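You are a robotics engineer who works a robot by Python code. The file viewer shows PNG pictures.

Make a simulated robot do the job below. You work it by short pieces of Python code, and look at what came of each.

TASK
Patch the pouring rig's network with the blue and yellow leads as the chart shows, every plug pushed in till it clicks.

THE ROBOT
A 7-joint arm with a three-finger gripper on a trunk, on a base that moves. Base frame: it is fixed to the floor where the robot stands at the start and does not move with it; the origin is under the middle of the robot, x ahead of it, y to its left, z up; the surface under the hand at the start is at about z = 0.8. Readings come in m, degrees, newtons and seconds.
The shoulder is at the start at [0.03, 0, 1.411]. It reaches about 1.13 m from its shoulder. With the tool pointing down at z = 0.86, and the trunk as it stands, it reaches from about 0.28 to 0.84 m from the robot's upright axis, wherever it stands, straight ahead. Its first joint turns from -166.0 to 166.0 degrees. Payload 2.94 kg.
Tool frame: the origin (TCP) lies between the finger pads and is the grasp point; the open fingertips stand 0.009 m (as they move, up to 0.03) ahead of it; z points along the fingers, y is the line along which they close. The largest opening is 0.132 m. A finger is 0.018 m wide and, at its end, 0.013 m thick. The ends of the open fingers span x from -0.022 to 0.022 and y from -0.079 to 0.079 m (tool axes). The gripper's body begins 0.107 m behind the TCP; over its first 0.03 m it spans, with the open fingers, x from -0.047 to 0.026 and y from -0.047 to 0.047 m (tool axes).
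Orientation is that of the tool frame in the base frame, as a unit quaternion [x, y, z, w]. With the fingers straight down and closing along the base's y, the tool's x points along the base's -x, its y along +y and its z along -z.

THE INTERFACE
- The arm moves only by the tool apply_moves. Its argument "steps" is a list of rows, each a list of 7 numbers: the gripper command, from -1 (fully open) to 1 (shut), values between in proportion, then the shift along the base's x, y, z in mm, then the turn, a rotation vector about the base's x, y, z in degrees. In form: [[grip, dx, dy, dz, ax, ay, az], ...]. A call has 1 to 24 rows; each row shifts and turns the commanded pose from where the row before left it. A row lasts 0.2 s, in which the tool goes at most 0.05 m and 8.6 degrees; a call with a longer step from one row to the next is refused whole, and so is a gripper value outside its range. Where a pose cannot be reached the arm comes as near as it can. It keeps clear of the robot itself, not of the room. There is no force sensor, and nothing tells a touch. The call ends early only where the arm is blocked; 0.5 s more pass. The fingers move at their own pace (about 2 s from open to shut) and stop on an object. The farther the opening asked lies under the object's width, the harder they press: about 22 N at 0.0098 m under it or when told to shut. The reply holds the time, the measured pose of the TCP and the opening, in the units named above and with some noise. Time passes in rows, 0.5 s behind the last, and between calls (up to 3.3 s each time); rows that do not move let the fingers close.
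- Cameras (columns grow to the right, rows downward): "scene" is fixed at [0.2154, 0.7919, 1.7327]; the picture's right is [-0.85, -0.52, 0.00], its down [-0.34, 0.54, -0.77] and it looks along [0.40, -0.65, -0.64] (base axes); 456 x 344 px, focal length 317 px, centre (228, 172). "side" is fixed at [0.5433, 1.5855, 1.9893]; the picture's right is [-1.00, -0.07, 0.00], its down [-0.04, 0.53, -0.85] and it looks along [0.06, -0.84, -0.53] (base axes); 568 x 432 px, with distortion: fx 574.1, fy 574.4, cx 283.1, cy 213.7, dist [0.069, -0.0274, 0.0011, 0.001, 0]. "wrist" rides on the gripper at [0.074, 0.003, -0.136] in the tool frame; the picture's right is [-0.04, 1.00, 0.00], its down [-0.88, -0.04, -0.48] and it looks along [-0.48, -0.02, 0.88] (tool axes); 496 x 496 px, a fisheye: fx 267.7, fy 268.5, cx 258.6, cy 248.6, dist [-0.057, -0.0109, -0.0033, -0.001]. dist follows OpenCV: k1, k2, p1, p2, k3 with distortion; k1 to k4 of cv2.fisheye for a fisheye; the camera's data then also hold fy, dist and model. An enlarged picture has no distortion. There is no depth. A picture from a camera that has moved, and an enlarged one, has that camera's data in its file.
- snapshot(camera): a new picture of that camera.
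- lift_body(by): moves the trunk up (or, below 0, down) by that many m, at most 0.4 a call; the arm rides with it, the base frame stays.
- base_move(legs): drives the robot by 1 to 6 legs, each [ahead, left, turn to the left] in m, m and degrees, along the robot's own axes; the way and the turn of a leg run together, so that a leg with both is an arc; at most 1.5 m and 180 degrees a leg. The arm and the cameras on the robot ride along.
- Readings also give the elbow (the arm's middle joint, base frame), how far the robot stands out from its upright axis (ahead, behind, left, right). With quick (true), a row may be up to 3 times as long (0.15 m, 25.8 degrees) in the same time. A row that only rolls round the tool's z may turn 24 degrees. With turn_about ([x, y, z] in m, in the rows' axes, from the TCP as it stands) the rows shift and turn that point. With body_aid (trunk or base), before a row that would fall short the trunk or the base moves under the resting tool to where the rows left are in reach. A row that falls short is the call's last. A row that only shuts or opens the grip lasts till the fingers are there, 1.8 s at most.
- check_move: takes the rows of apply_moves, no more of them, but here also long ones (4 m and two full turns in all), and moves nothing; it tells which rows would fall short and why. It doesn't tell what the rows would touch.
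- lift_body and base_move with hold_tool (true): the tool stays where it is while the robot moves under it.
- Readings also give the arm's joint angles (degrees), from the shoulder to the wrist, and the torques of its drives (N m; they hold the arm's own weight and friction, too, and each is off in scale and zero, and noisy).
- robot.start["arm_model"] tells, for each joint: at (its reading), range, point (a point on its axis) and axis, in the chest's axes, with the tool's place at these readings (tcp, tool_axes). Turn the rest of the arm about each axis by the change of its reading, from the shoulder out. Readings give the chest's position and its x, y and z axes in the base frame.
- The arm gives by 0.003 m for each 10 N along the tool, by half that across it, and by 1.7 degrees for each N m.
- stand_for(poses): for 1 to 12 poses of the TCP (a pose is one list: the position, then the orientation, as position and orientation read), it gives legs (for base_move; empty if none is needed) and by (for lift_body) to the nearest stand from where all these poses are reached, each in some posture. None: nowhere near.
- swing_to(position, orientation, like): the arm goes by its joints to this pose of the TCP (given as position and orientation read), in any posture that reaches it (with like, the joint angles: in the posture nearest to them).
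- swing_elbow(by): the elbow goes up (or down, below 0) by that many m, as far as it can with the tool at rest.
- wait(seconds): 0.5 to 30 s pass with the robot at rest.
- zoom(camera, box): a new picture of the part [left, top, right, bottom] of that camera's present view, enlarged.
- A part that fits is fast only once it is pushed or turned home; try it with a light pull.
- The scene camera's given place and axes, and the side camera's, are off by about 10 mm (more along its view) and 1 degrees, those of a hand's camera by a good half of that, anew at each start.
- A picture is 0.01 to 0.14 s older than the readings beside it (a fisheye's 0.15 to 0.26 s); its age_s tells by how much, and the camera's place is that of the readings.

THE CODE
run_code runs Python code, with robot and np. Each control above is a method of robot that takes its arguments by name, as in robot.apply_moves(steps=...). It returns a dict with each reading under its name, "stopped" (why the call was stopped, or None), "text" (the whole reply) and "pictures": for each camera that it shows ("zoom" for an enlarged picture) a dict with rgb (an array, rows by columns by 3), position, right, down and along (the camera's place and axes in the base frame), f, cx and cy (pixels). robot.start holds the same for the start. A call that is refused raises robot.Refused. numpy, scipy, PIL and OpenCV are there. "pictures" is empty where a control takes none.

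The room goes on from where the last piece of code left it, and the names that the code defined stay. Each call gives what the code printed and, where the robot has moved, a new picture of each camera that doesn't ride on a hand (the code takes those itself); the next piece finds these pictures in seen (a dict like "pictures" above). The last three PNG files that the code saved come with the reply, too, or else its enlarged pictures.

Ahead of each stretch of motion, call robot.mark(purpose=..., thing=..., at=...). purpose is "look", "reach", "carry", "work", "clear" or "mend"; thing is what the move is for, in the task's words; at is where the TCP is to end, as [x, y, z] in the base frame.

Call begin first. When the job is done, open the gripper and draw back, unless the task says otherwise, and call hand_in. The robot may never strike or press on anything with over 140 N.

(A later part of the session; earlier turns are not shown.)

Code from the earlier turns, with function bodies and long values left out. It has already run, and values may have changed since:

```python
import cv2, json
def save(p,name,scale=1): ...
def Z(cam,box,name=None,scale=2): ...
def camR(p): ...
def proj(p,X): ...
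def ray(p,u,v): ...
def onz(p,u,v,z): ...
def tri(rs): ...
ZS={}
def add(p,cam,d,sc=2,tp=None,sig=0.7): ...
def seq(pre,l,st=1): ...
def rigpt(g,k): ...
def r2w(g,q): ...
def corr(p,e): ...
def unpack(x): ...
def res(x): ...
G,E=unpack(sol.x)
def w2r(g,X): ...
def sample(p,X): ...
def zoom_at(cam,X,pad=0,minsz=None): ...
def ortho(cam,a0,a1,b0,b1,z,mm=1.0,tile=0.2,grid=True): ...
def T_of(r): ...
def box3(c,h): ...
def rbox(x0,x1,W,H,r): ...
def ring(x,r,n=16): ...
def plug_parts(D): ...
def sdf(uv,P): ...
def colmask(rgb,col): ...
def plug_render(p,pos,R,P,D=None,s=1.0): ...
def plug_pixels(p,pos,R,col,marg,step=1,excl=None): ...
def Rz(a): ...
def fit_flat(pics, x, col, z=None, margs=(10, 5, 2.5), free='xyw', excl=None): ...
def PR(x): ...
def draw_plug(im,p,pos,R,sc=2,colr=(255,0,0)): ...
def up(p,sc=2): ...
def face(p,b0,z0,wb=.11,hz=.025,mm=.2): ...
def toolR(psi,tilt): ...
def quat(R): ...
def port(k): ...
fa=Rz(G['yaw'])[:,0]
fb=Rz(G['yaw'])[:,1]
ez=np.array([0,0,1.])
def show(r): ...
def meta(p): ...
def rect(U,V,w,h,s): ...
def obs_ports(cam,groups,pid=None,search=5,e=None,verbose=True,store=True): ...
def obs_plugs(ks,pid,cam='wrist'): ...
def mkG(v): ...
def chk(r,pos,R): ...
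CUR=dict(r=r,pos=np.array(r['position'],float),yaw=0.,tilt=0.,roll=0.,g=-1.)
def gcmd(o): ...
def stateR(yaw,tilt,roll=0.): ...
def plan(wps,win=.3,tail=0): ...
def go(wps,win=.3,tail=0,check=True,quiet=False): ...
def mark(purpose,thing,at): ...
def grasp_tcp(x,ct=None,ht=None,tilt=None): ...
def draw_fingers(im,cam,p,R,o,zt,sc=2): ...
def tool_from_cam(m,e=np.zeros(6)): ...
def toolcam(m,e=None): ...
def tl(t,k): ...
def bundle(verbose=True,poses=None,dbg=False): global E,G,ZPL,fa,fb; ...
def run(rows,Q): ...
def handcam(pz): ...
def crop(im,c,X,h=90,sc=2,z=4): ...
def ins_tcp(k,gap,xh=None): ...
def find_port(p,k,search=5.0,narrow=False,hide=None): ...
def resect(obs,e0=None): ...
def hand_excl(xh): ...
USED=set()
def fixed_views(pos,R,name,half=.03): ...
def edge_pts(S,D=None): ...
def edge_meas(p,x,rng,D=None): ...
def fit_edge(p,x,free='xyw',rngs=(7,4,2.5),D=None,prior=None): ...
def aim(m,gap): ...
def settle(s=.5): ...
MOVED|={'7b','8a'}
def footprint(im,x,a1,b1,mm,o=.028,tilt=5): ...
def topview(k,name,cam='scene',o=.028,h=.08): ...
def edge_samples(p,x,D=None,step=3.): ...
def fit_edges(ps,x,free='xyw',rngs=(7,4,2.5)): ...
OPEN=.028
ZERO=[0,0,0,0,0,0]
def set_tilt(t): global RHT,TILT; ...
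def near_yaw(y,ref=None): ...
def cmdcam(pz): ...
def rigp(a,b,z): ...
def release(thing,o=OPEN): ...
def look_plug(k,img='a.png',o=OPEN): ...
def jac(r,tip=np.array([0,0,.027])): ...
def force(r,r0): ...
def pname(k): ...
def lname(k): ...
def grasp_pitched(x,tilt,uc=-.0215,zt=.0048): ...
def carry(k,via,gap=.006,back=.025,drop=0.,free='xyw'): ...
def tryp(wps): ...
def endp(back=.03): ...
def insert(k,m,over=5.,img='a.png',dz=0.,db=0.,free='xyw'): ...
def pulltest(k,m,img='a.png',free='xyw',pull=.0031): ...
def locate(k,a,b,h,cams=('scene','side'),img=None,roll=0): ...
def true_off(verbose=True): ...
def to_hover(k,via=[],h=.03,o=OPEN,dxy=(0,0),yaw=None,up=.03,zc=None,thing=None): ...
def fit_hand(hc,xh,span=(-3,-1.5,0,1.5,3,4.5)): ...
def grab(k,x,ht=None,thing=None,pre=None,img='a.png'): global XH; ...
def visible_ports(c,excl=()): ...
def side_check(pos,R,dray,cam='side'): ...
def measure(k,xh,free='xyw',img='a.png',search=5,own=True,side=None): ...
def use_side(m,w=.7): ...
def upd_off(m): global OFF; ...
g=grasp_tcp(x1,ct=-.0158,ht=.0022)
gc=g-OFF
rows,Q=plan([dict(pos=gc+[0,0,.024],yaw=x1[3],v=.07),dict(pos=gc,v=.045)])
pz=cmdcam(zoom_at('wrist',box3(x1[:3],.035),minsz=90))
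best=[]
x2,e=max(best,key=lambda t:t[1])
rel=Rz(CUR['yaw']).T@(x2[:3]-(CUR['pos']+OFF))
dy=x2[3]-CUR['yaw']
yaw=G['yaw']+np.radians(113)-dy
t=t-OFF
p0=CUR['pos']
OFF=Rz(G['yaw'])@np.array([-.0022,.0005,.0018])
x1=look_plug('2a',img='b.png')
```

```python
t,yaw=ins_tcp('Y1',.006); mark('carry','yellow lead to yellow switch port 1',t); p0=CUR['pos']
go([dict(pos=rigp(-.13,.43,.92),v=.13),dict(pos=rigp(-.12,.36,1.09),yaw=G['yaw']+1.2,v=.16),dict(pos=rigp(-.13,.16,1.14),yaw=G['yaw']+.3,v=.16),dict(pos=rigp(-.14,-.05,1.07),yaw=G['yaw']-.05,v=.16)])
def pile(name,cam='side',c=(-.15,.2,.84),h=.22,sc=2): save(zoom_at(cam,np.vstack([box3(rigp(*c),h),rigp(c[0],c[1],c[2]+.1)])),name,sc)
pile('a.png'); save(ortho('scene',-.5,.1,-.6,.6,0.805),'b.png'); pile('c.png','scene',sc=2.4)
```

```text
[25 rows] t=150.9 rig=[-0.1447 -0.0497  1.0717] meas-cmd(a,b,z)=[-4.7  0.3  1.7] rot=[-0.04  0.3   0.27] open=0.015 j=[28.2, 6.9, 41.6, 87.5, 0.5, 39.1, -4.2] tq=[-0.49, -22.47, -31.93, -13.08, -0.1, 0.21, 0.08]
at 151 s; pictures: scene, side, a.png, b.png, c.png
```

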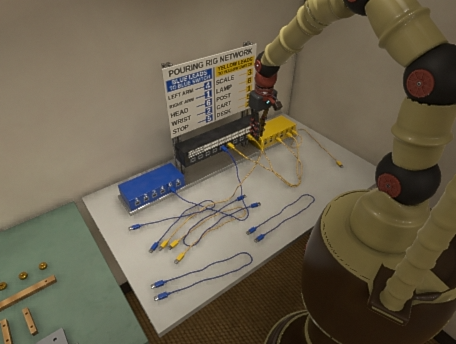

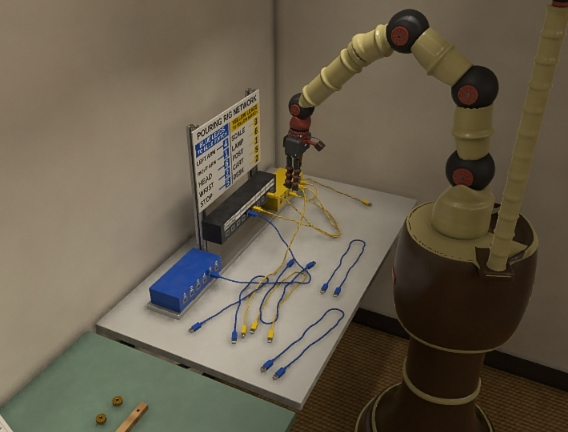

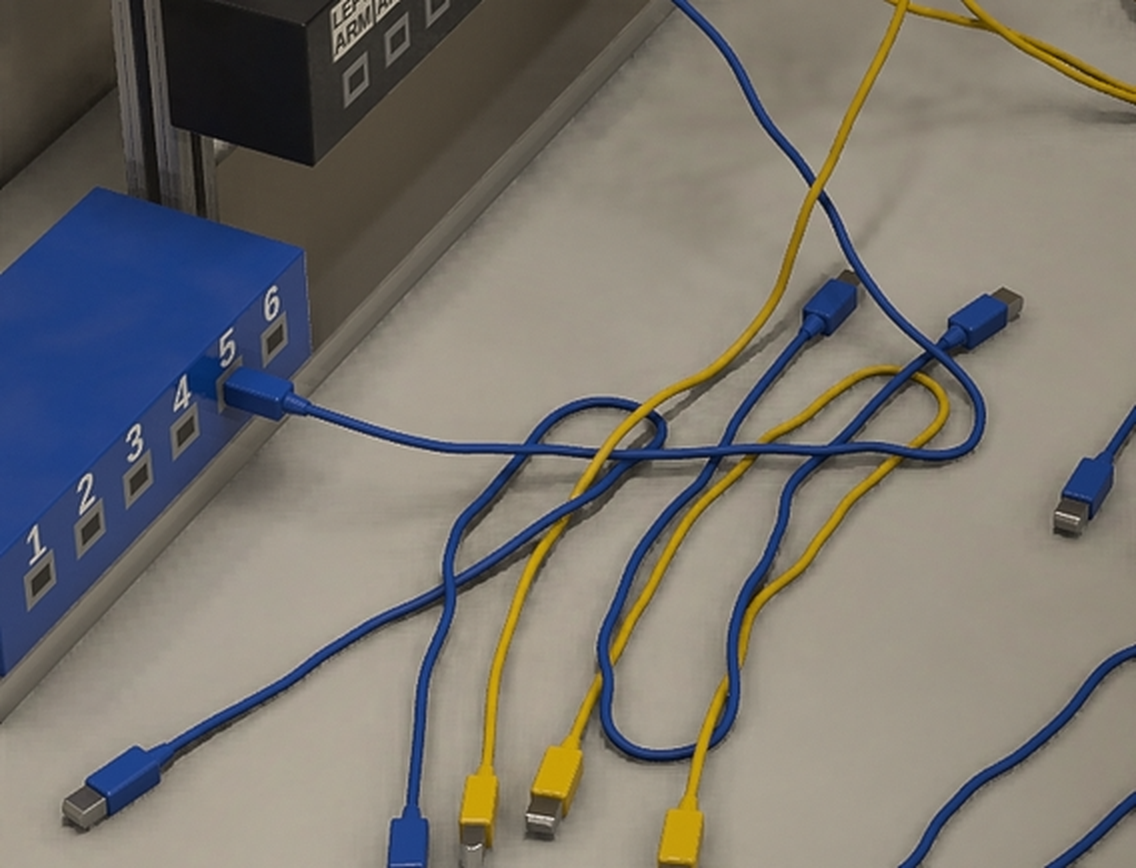

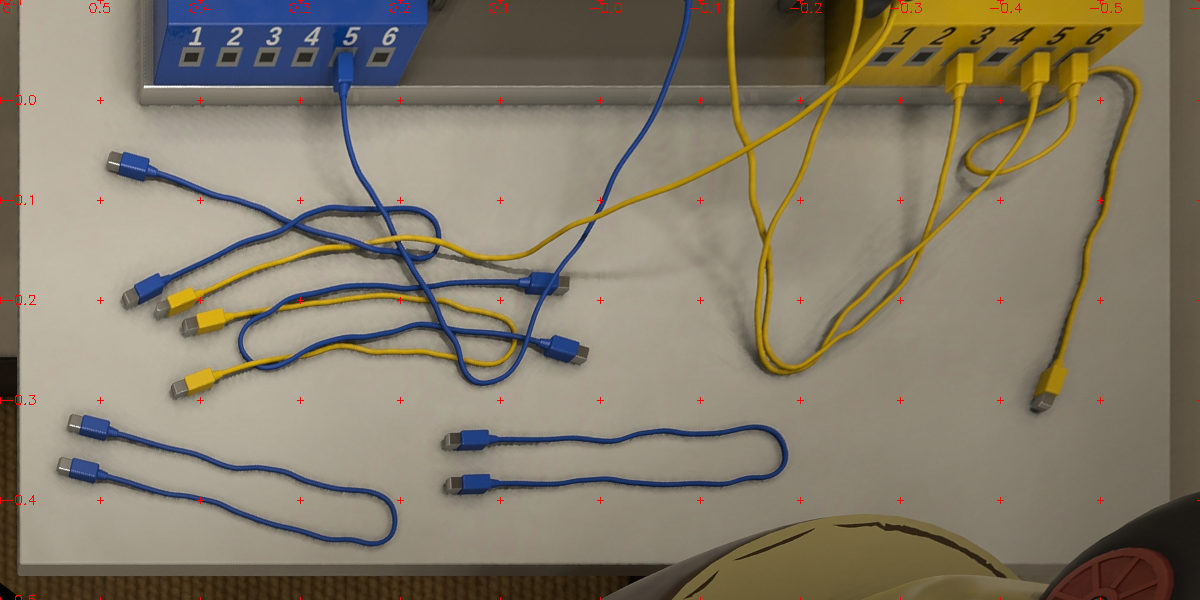

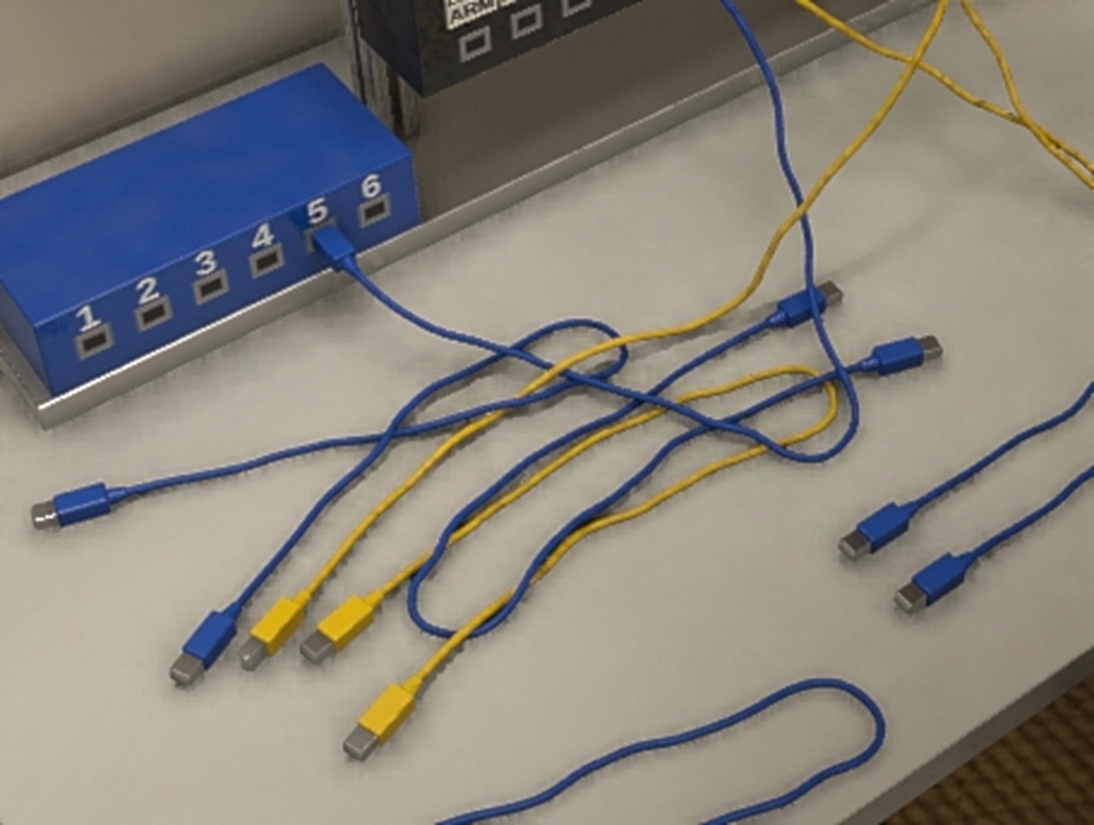

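```python
save(zoom_at('side',box3(rigp(-.15,.25,.81),.07)),'a.png',2); save(zoom_at('scene',box3(rigp(-.15,.25,.81),.07)),'b.png',2); save(zoom_at('side',box3(rigp(-.2,.42,.81),.05)),'c.png',2)
```

```text
at 151 s; pictures: a.png, b.png, c.png
```

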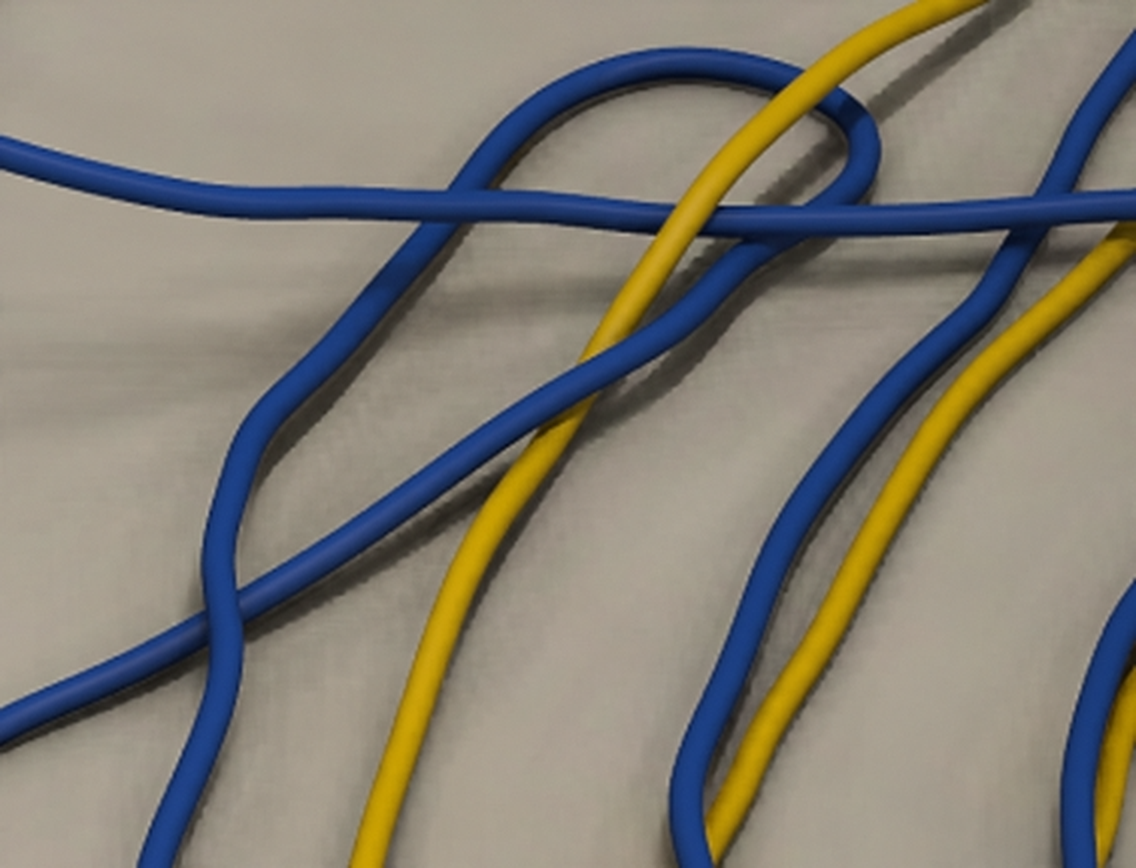

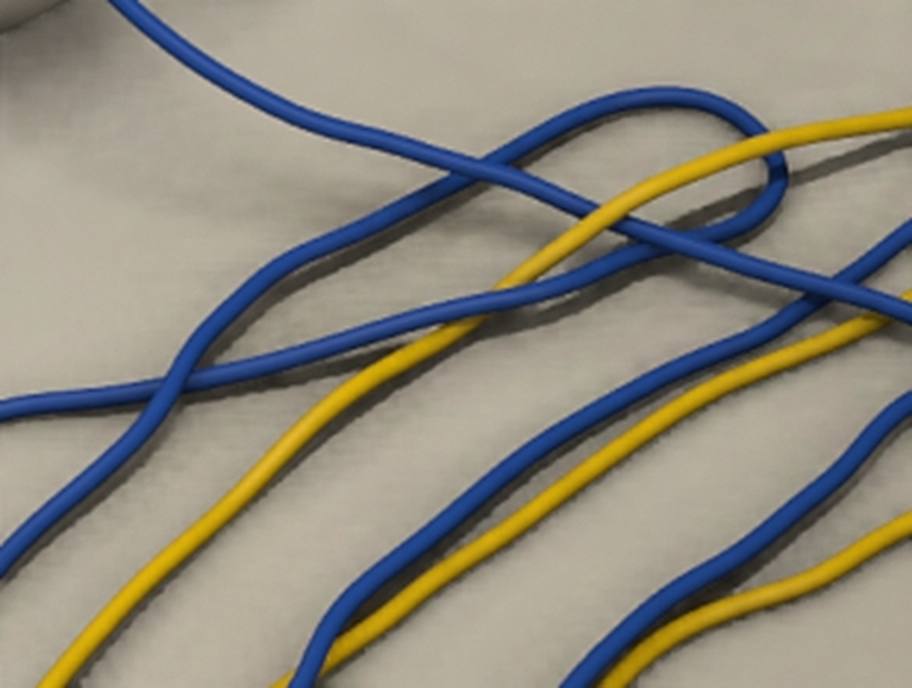

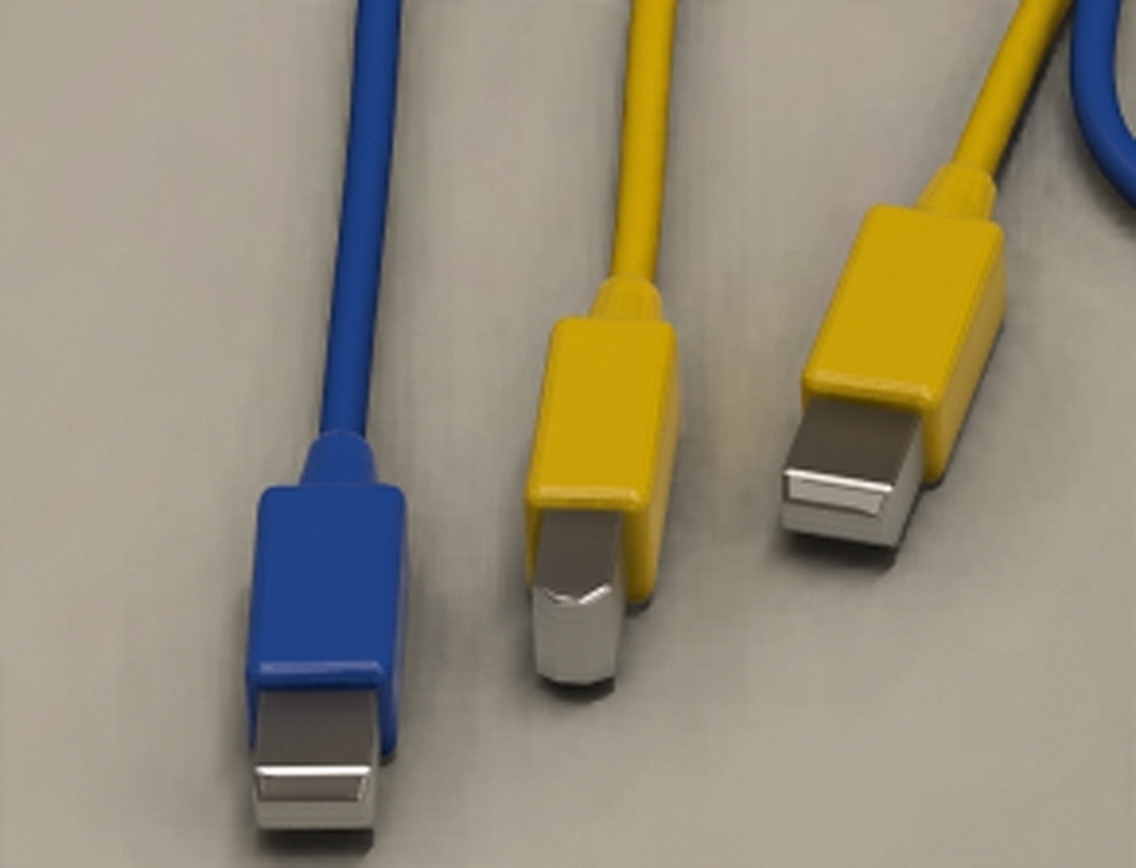

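```python
mark('carry','yellow lead out of the weave',rigp(-.25,.03,1.55))
wp=[dict(pos=rigp(-.2,-.19,1.29),v=.16),dict(pos=rigp(-.22,-.02,1.5),v=.16),dict(pos=rigp(-.22,.03,1.56),v=.12)]
print(tryp(wp)); go(wp); settle(1.0)
pile('a.png',c=(-.2,.15,.9),h=.28); save(ortho('scene',-.5,.1,-.6,.6,0.805),'b.png')
```

```text
(22, 'every row is in reach')
[22 rows] t=156.6 rig=[-0.2238  0.0298  1.5598] meas-cmd(a,b,z)=[-3.8 -0.2 -0.2] rot=[-0.13  0.17  0.26] open=0.015 j=[19.6, -3.9, 12.4, 70.1, -0.5, 96.4, 4.8] tq=[-0.42, -15.59, -25.7, -15.97, 0.02, -0.08, -0.07]
at 159 s; pictures: scene, side, a.png, b.png
```

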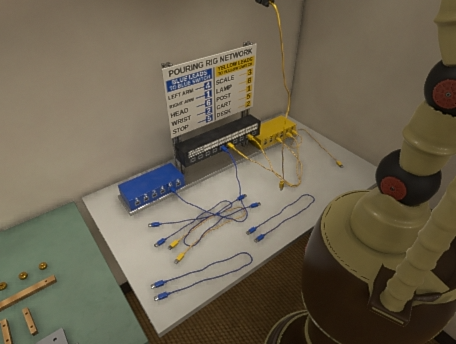

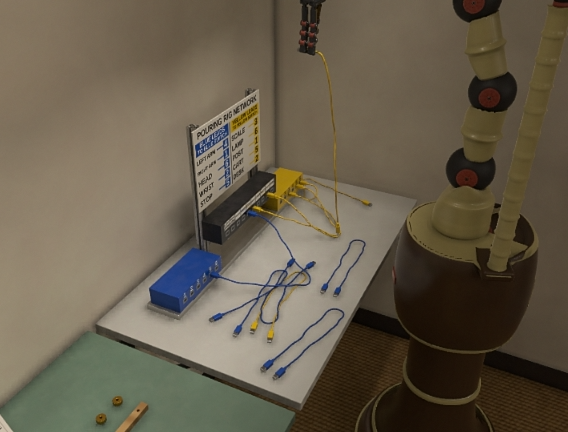

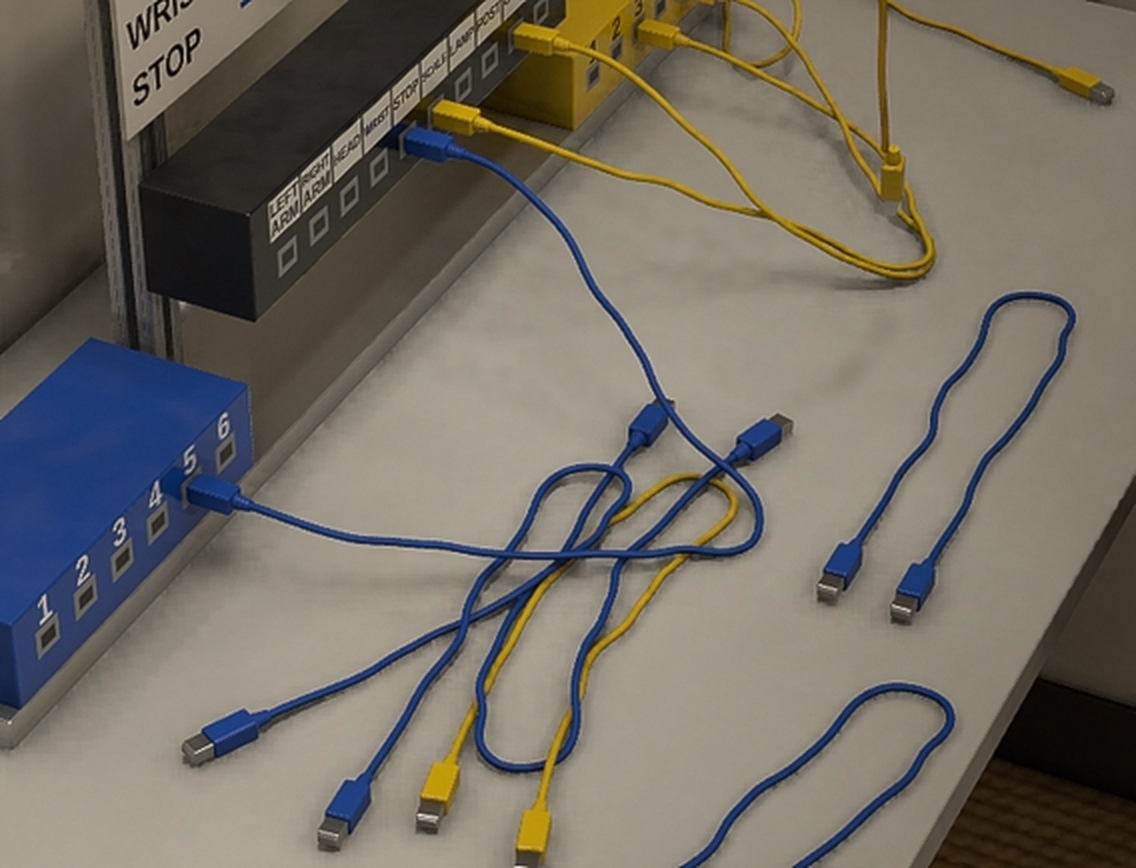

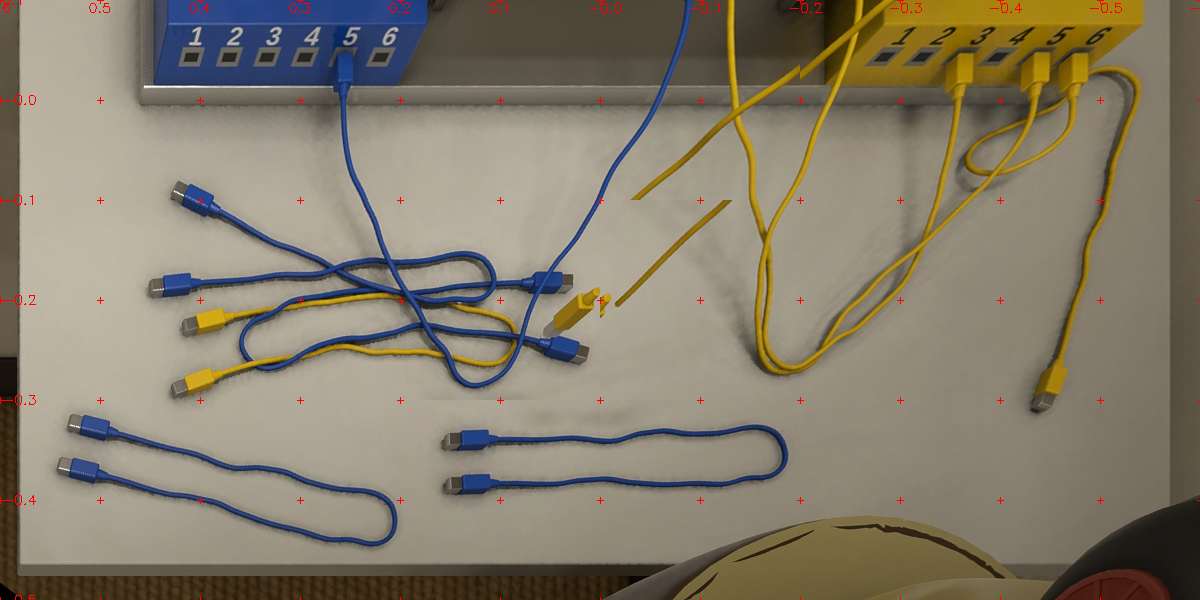

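```python
s=robot.snapshot(camera='scene'); d=robot.snapshot(camera='side')
from PIL import Image
Image.fromarray(s['pictures']['scene']['rgb']).resize((912,688)).save('a.png')
Image.fromarray(d['pictures']['side']['rgb']).resize((1136,864)).save('b.png')
print(s['text'])
```

```text
taken
at 162 s; pictures: a.png, b.png
```

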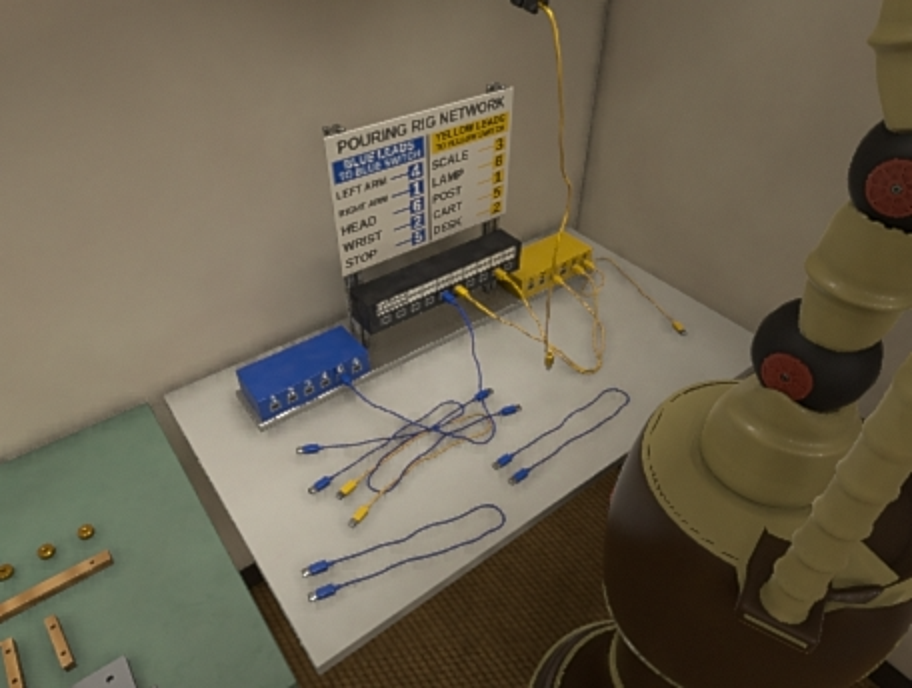

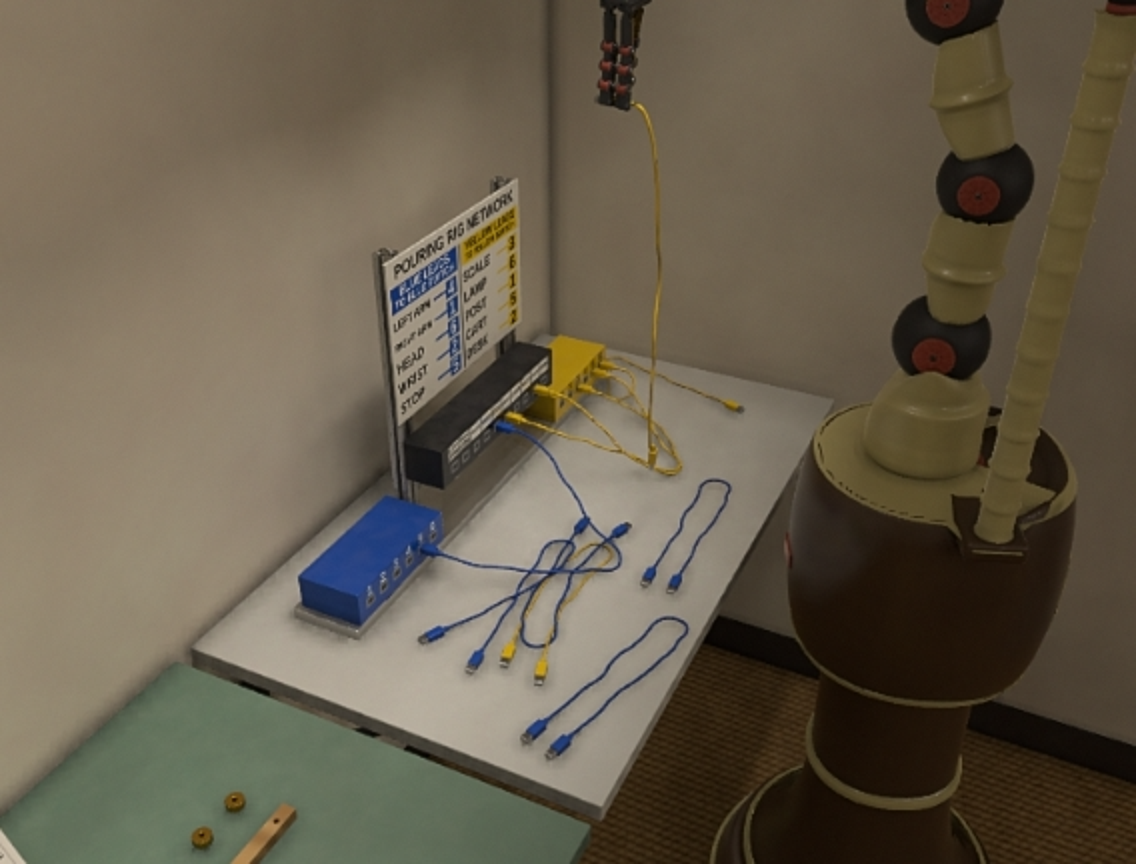

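```python
c=rigp(-.29,.04,.93)
o=[]
for cam in('scene','side'):
    p=corr(zoom_at(cam,np.vstack([box3(c,.07),c+[0,0,.08],c-[0,0,.08]])),E[cam]); ZS[cam+'h']=p
    print(p['rgb'].shape,p['f'])
    o.append(cv2.resize(p['rgb'],(int(p['rgb'].shape[1]*600/p['rgb'].shape[0]),600)))
save(np.hstack(o),'a.png')
save(ortho('scene',-.5,.1,-.6,.6,0.805),'b.png')
```

```text
(344, 456, 3) 2779.2
(434, 568, 3) 5939.9
at 167 s; pictures: a.png, b.png
```

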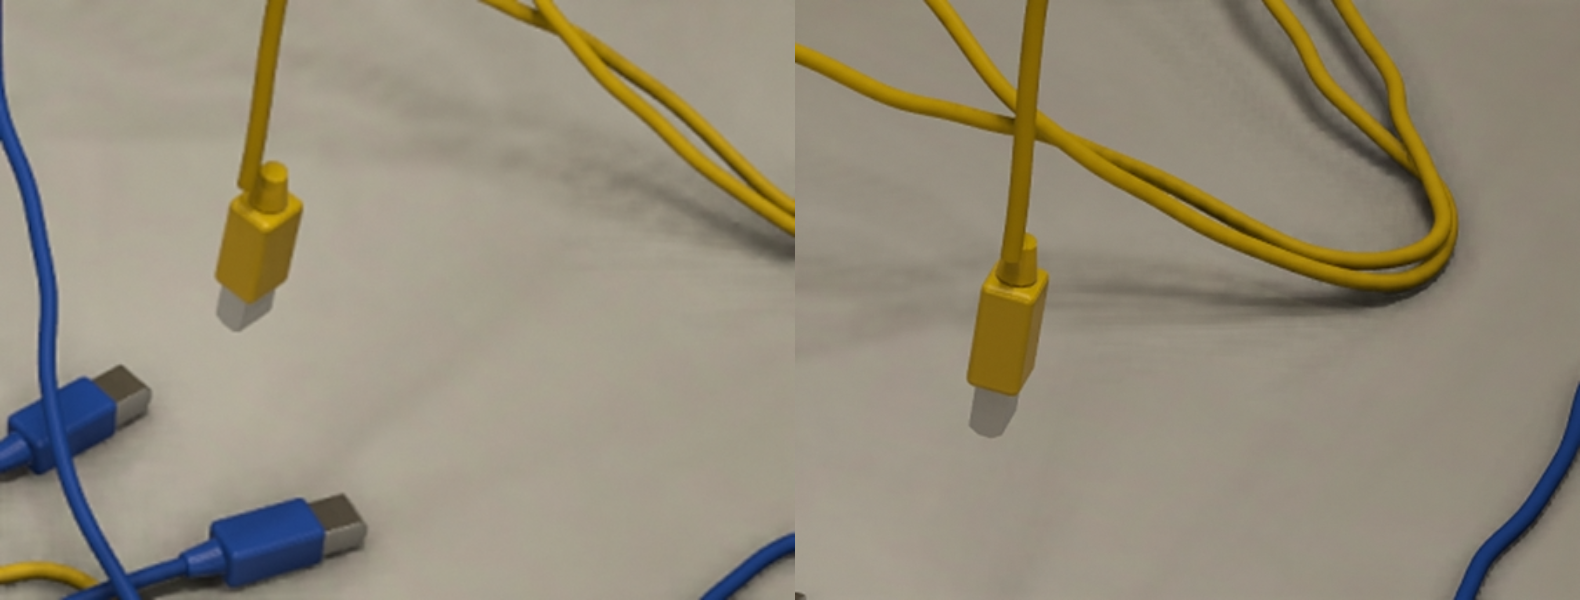

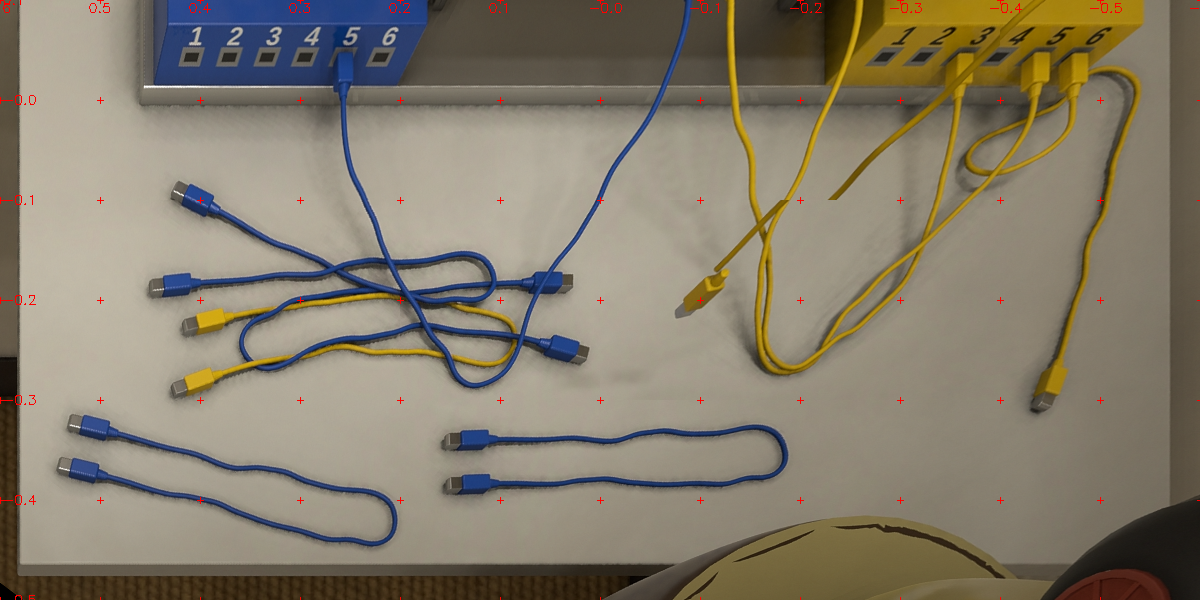

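```python
def hang_fit(c0,name='a.png',col='y'):
    pics=[corr(zoom_at(cam,np.vstack([box3(c0,.06),c0+[0,0,.07],c0-[0,0,.07]])),E[cam]) for cam in('scene','side')]
    o=[cv2.resize(p['rgb'],(int(p['rgb'].shape[1]*690/p['rgb'].shape[0]),690),interpolation=cv2.INTER_CUBIC) for p in pics]
    save(np.hstack(o),name); return pics
HP=hang_fit(rigp(-.29,.04,.91))
print([p['rgb'].shape for p in HP])
```

```text
[(344, 456, 3), (434, 568, 3)]
at 170 s; pictures: a.png
```

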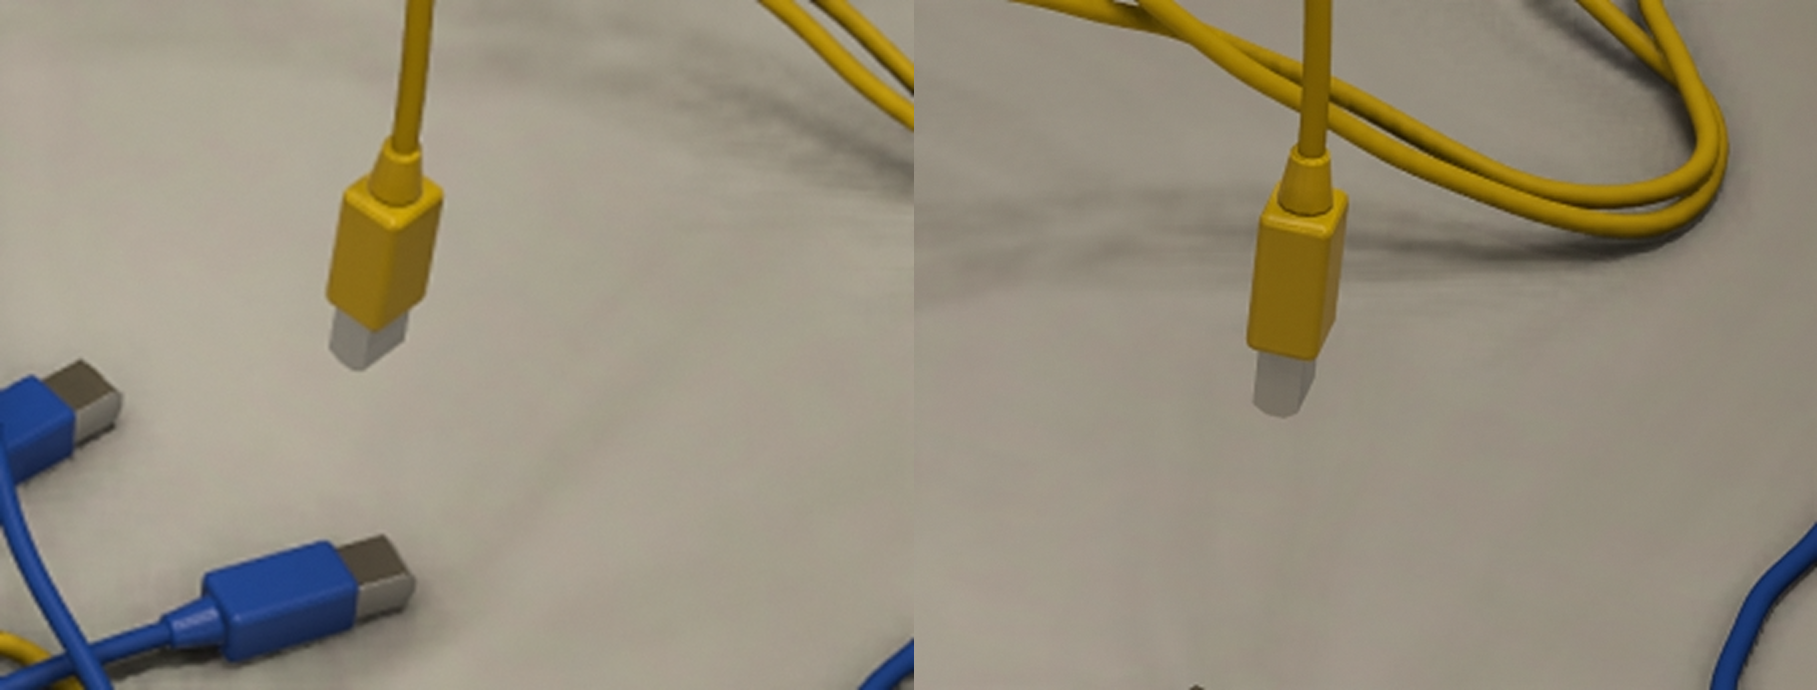

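```python
def px(p,u,v,H=690): s=p['rgb'].shape[0]/H; return ray(p,u*s,v*s)
Xt,er=tri([px(HP[0],365,360),px(HP[1],1280-914,410)]); print(w2r(G,Xt),er, w2r(G,CUR['pos']))
tip=w2r(G,Xt); q=w2r(G,CUR['pos']); dzz=tip[2]-.7986
wps=[dict(pos=rigp(-.25,-.10,q[2]-dzz+.02),yaw=G['yaw']-np.radians(90))]
print(tryp(wps))
t,_=ins_tcp('Y1',.006); mark('carry','yellow lead to the yellow switch, port 1',t)
go(wps,win=1.0); settle(.5)
HP=hang_fit(rigp(-.25,-.03,.84))
```

```text
[-0.2792  0.0527  0.9028] [np.float64(2.2592163232548334e-05), np.float64(2.2592163232605106e-05)] [-0.22  0.03  1.56]
(13, 'every row is in reach')
[16 rows] t=175.5 rig=[-0.254  -0.102   1.4766] meas-cmd(a,b,z)=[-4.  -2.   0.8] rot=[-0.05  0.13  0.42] open=0.015 j=[33.1, -8.5, 18.1, 80.5, -4.9, 88.9, 78.3] tq=[-1.22, -14.17, -27.05, -16.43, -0.28, 0.23, 0.08]
at 176 s; pictures: scene, side, a.png
```

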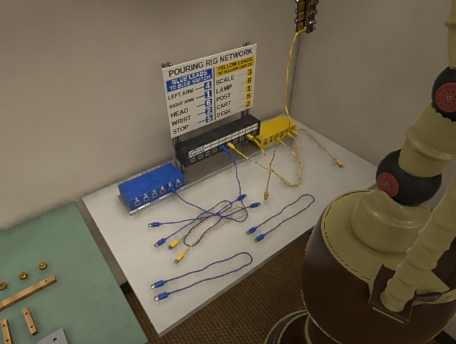

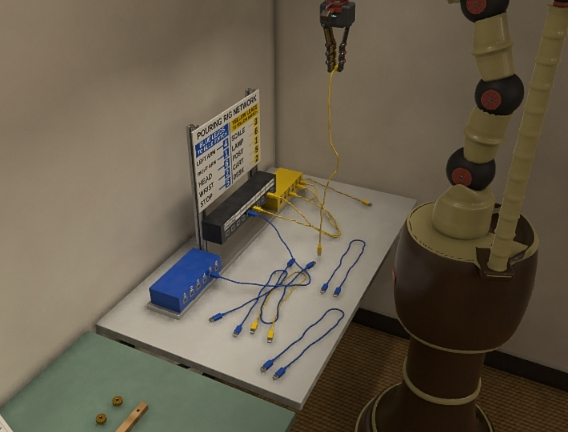

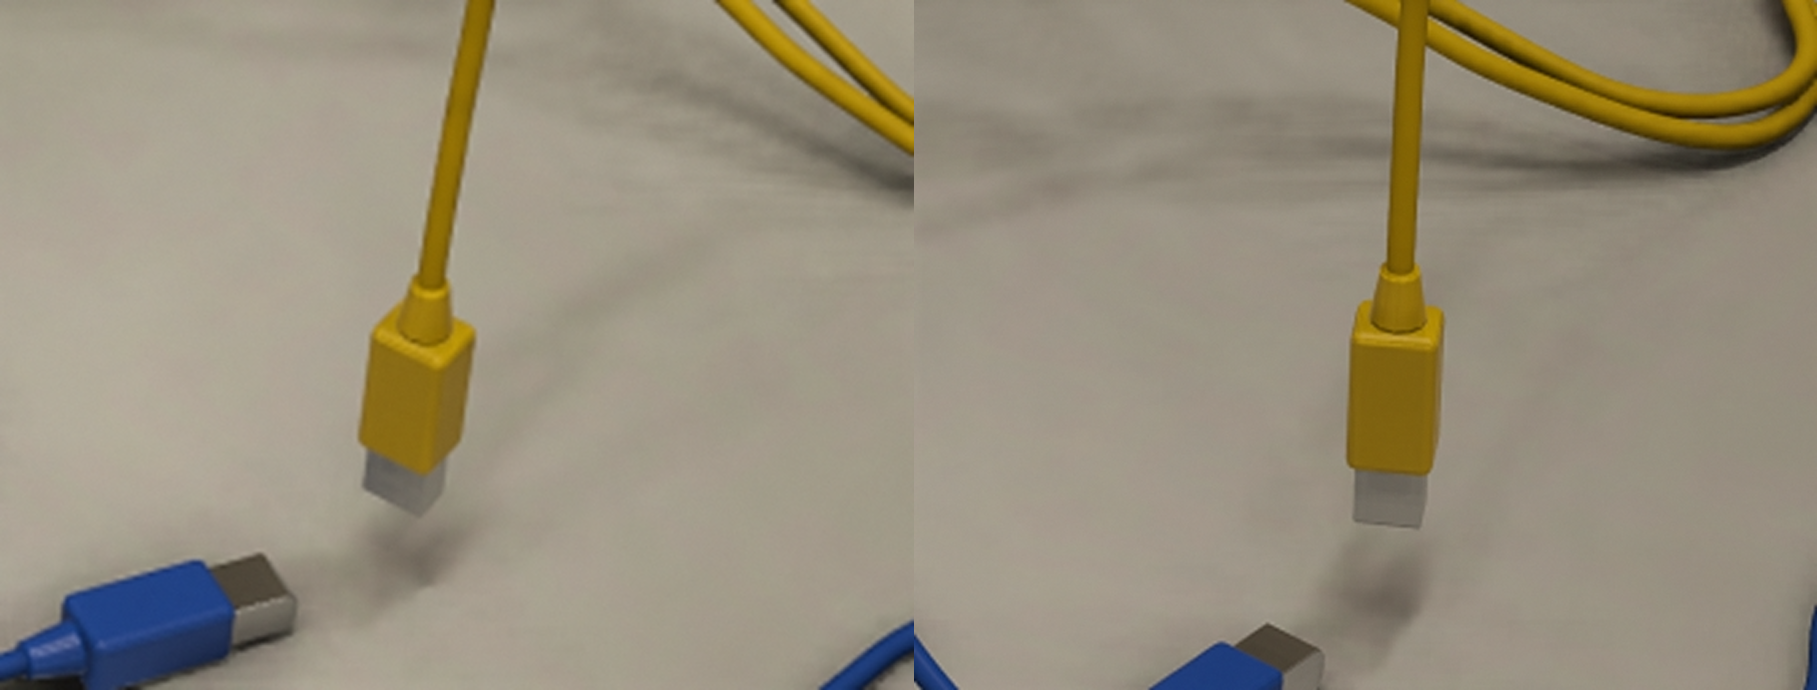

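```python
Xt,er=tri([px(HP[0],402,495),px(HP[1],1388-914,520)]); print(w2r(G,Xt),er)
Y=G['yaw']
via=[dict(pos=rigp(-.248,-.125,1.45),v=.06),dict(pos=rigp(-.24,-.21,1.405),v=.14),dict(pos=rigp(-.23,-.34,1.23),yaw=Y-np.radians(80),v=.22),
     dict(pos=rigp(-.24,-.39,1.04),yaw=Y-np.radians(45),v=.22),dict(pos=rigp(-.15,-.27,.93),yaw='end',v=.2)]
m=carry('Y1',via)
save(ortho('scene',-.5,.1,-.6,.6,0.805),'c.png')
```

```text
[-0.2626 -0.0063  0.8218] [np.float64(0.00013148687768163738), np.float64(0.00013148687768172634)]
[29 rows] t=184.0 rig=[-0.0454 -0.2404  0.8759] meas-cmd(a,b,z)=[-1.3  0.2  2.6] rot=[-0.02 -0.01  0.34] open=0.015 j=[43.5, 43.5, 35.3, 60.9, 3.3, 35.5, -25.3] tq=[-0.49, -32.04, -32.71, -11.88, 0.16, 0.13, -0.1]
Y1: ports ['Y4', 'Y1'] res 0.1 own [-0.29  0.05] q0.31 | in hand [ 27.22  -0.54 -26.61] [-1.3  0.   0. ] e0.57
  nose-port(a,b,z) [-7.26 -1.51  0.68] ypr [-0.51  0.26 -0.01] true-cmd [-3.1 -0.8  2.7]
  side view: along the ray 0.5 mm (contrast 1.21) -> [ 0.32  0.   -0.38]
at 184 s; pictures: scene, side, b.png, a.png, c.png
```

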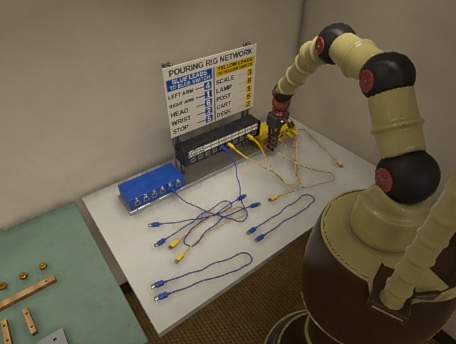

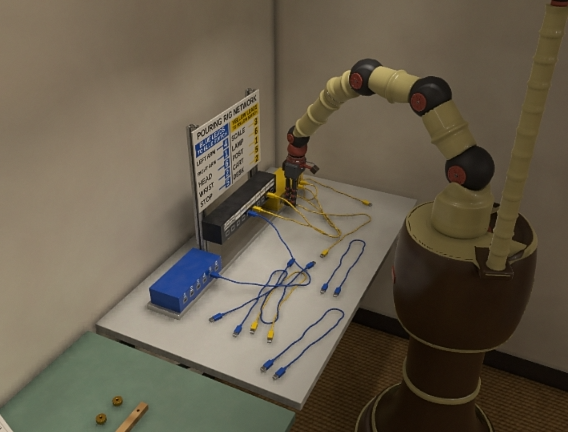

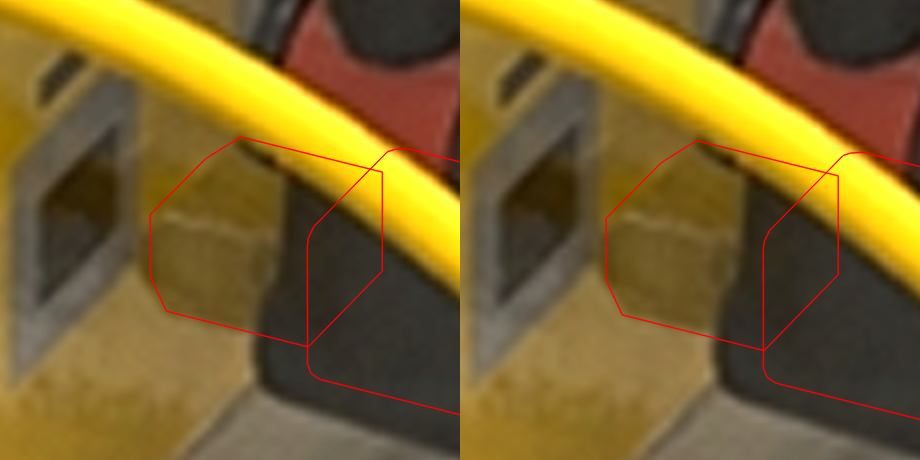

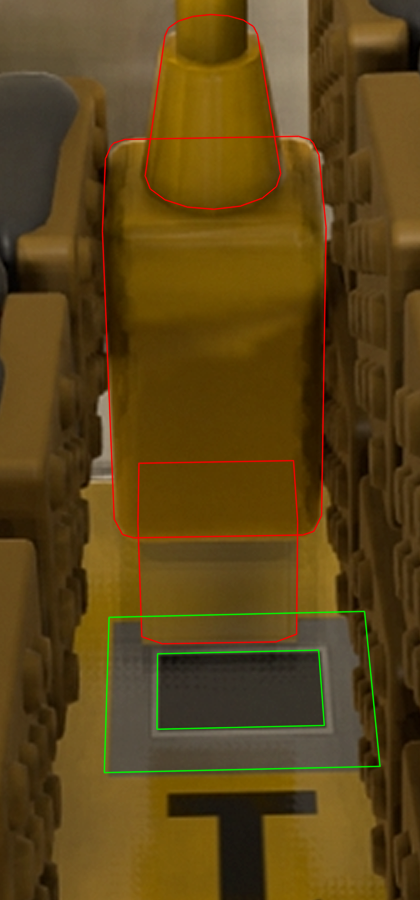

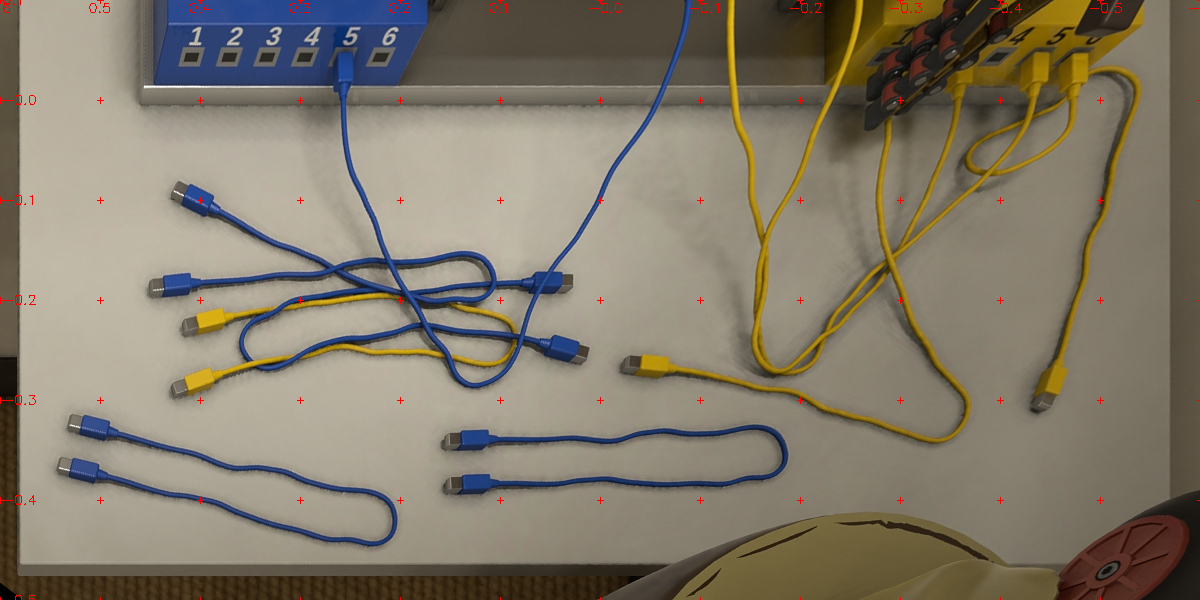

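```python
use_side(m,.7); m2=insert('Y1',m); upd_off(m); print(USED)
im=locate('2b',-.263,-.036,87,img='b.png')
```

```text
entering [ 3.7  1.2 -1.8]
home [11.4  3.4 -2.9]
Y1: ports ['P10', 'Y4'] res 0.0 own [0. 0.] q9.00 | in hand [ 28.04  -0.86 -26.88] [-2.1  0.   0. ] e0.52
  nose-port(a,b,z) [12.62  0.09 -0.42] ypr [-0.91 -0.16 -0.23] true-cmd [ 0.2 -0.1  1.9]
pull [-10.3   2.9   4.6] held back 3.32 mm, depth by hand 11.94 HOLDS
{'B5', 'P9', 'P6', 'P5', 'Y5', 'Y1', 'Y3', 'Y6'}
2b [-0.2644 -0.0364  0.805 ] hd 82.6 col 0.13 edge 0.87 | free dz -0.6 p -1.1 r 0.8 e 0.91
at 188 s; pictures: scene, side, a.png, b.png
```

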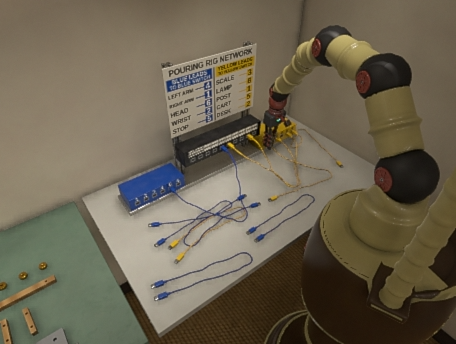

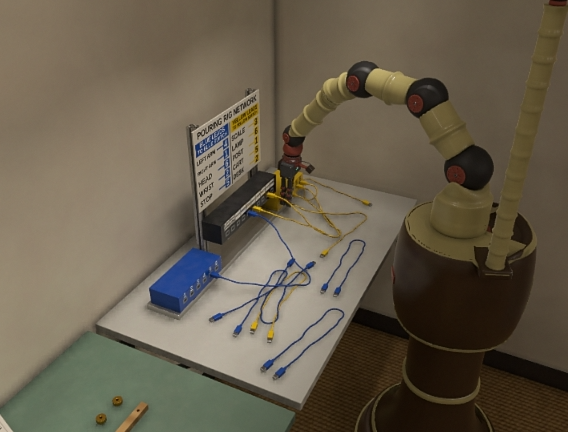

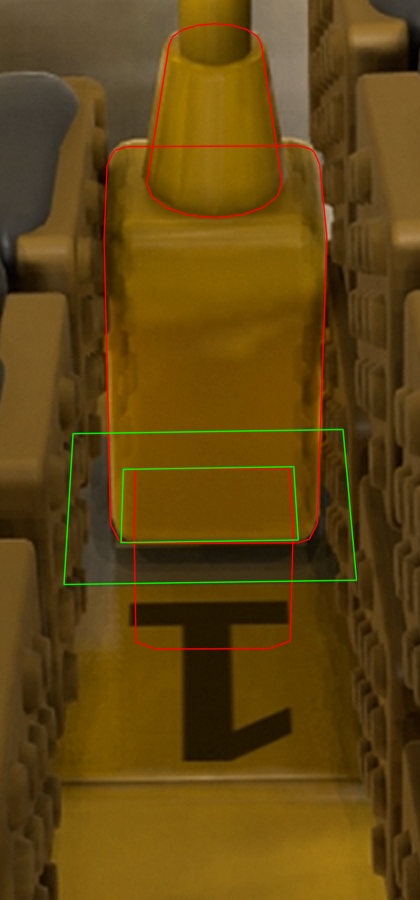

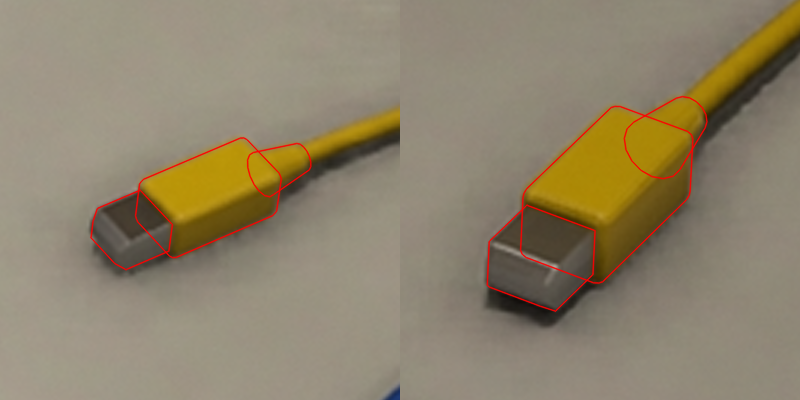

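```python
release('yellow lead',.024)
to_hover('2b',via=[dict(pos=rigp(-.16,-.22,.95),yaw=G['yaw']+np.radians(30),g=gcmd(OPEN))],zc=.90)
x1=look_plug('2b')
```

```text
released 0.0241 189.0 [-0.3, -33.45, -33.42, -12.98, 0.09, -0.01, -0.11]
[15 rows] t=192.5 rig=[-0.2695 -0.0635  0.8605] meas-cmd(a,b,z)=[-4.3 -0.3  1.8] rot=[-0.06  0.02  0.14] open=0.0281 j=[34.6, 14.0, 59.2, 89.6, 15.8, 18.2, -110.6] tq=[-0.61, -20.23, -26.94, -7.36, 0.08, 0.47, -0.15]
2b shift in plug axes [-0.28 -1.25  0.  ] dyaw -0.04 e 0.58 mono dz -2.23
at 193 s; pictures: scene, side, a.png
```

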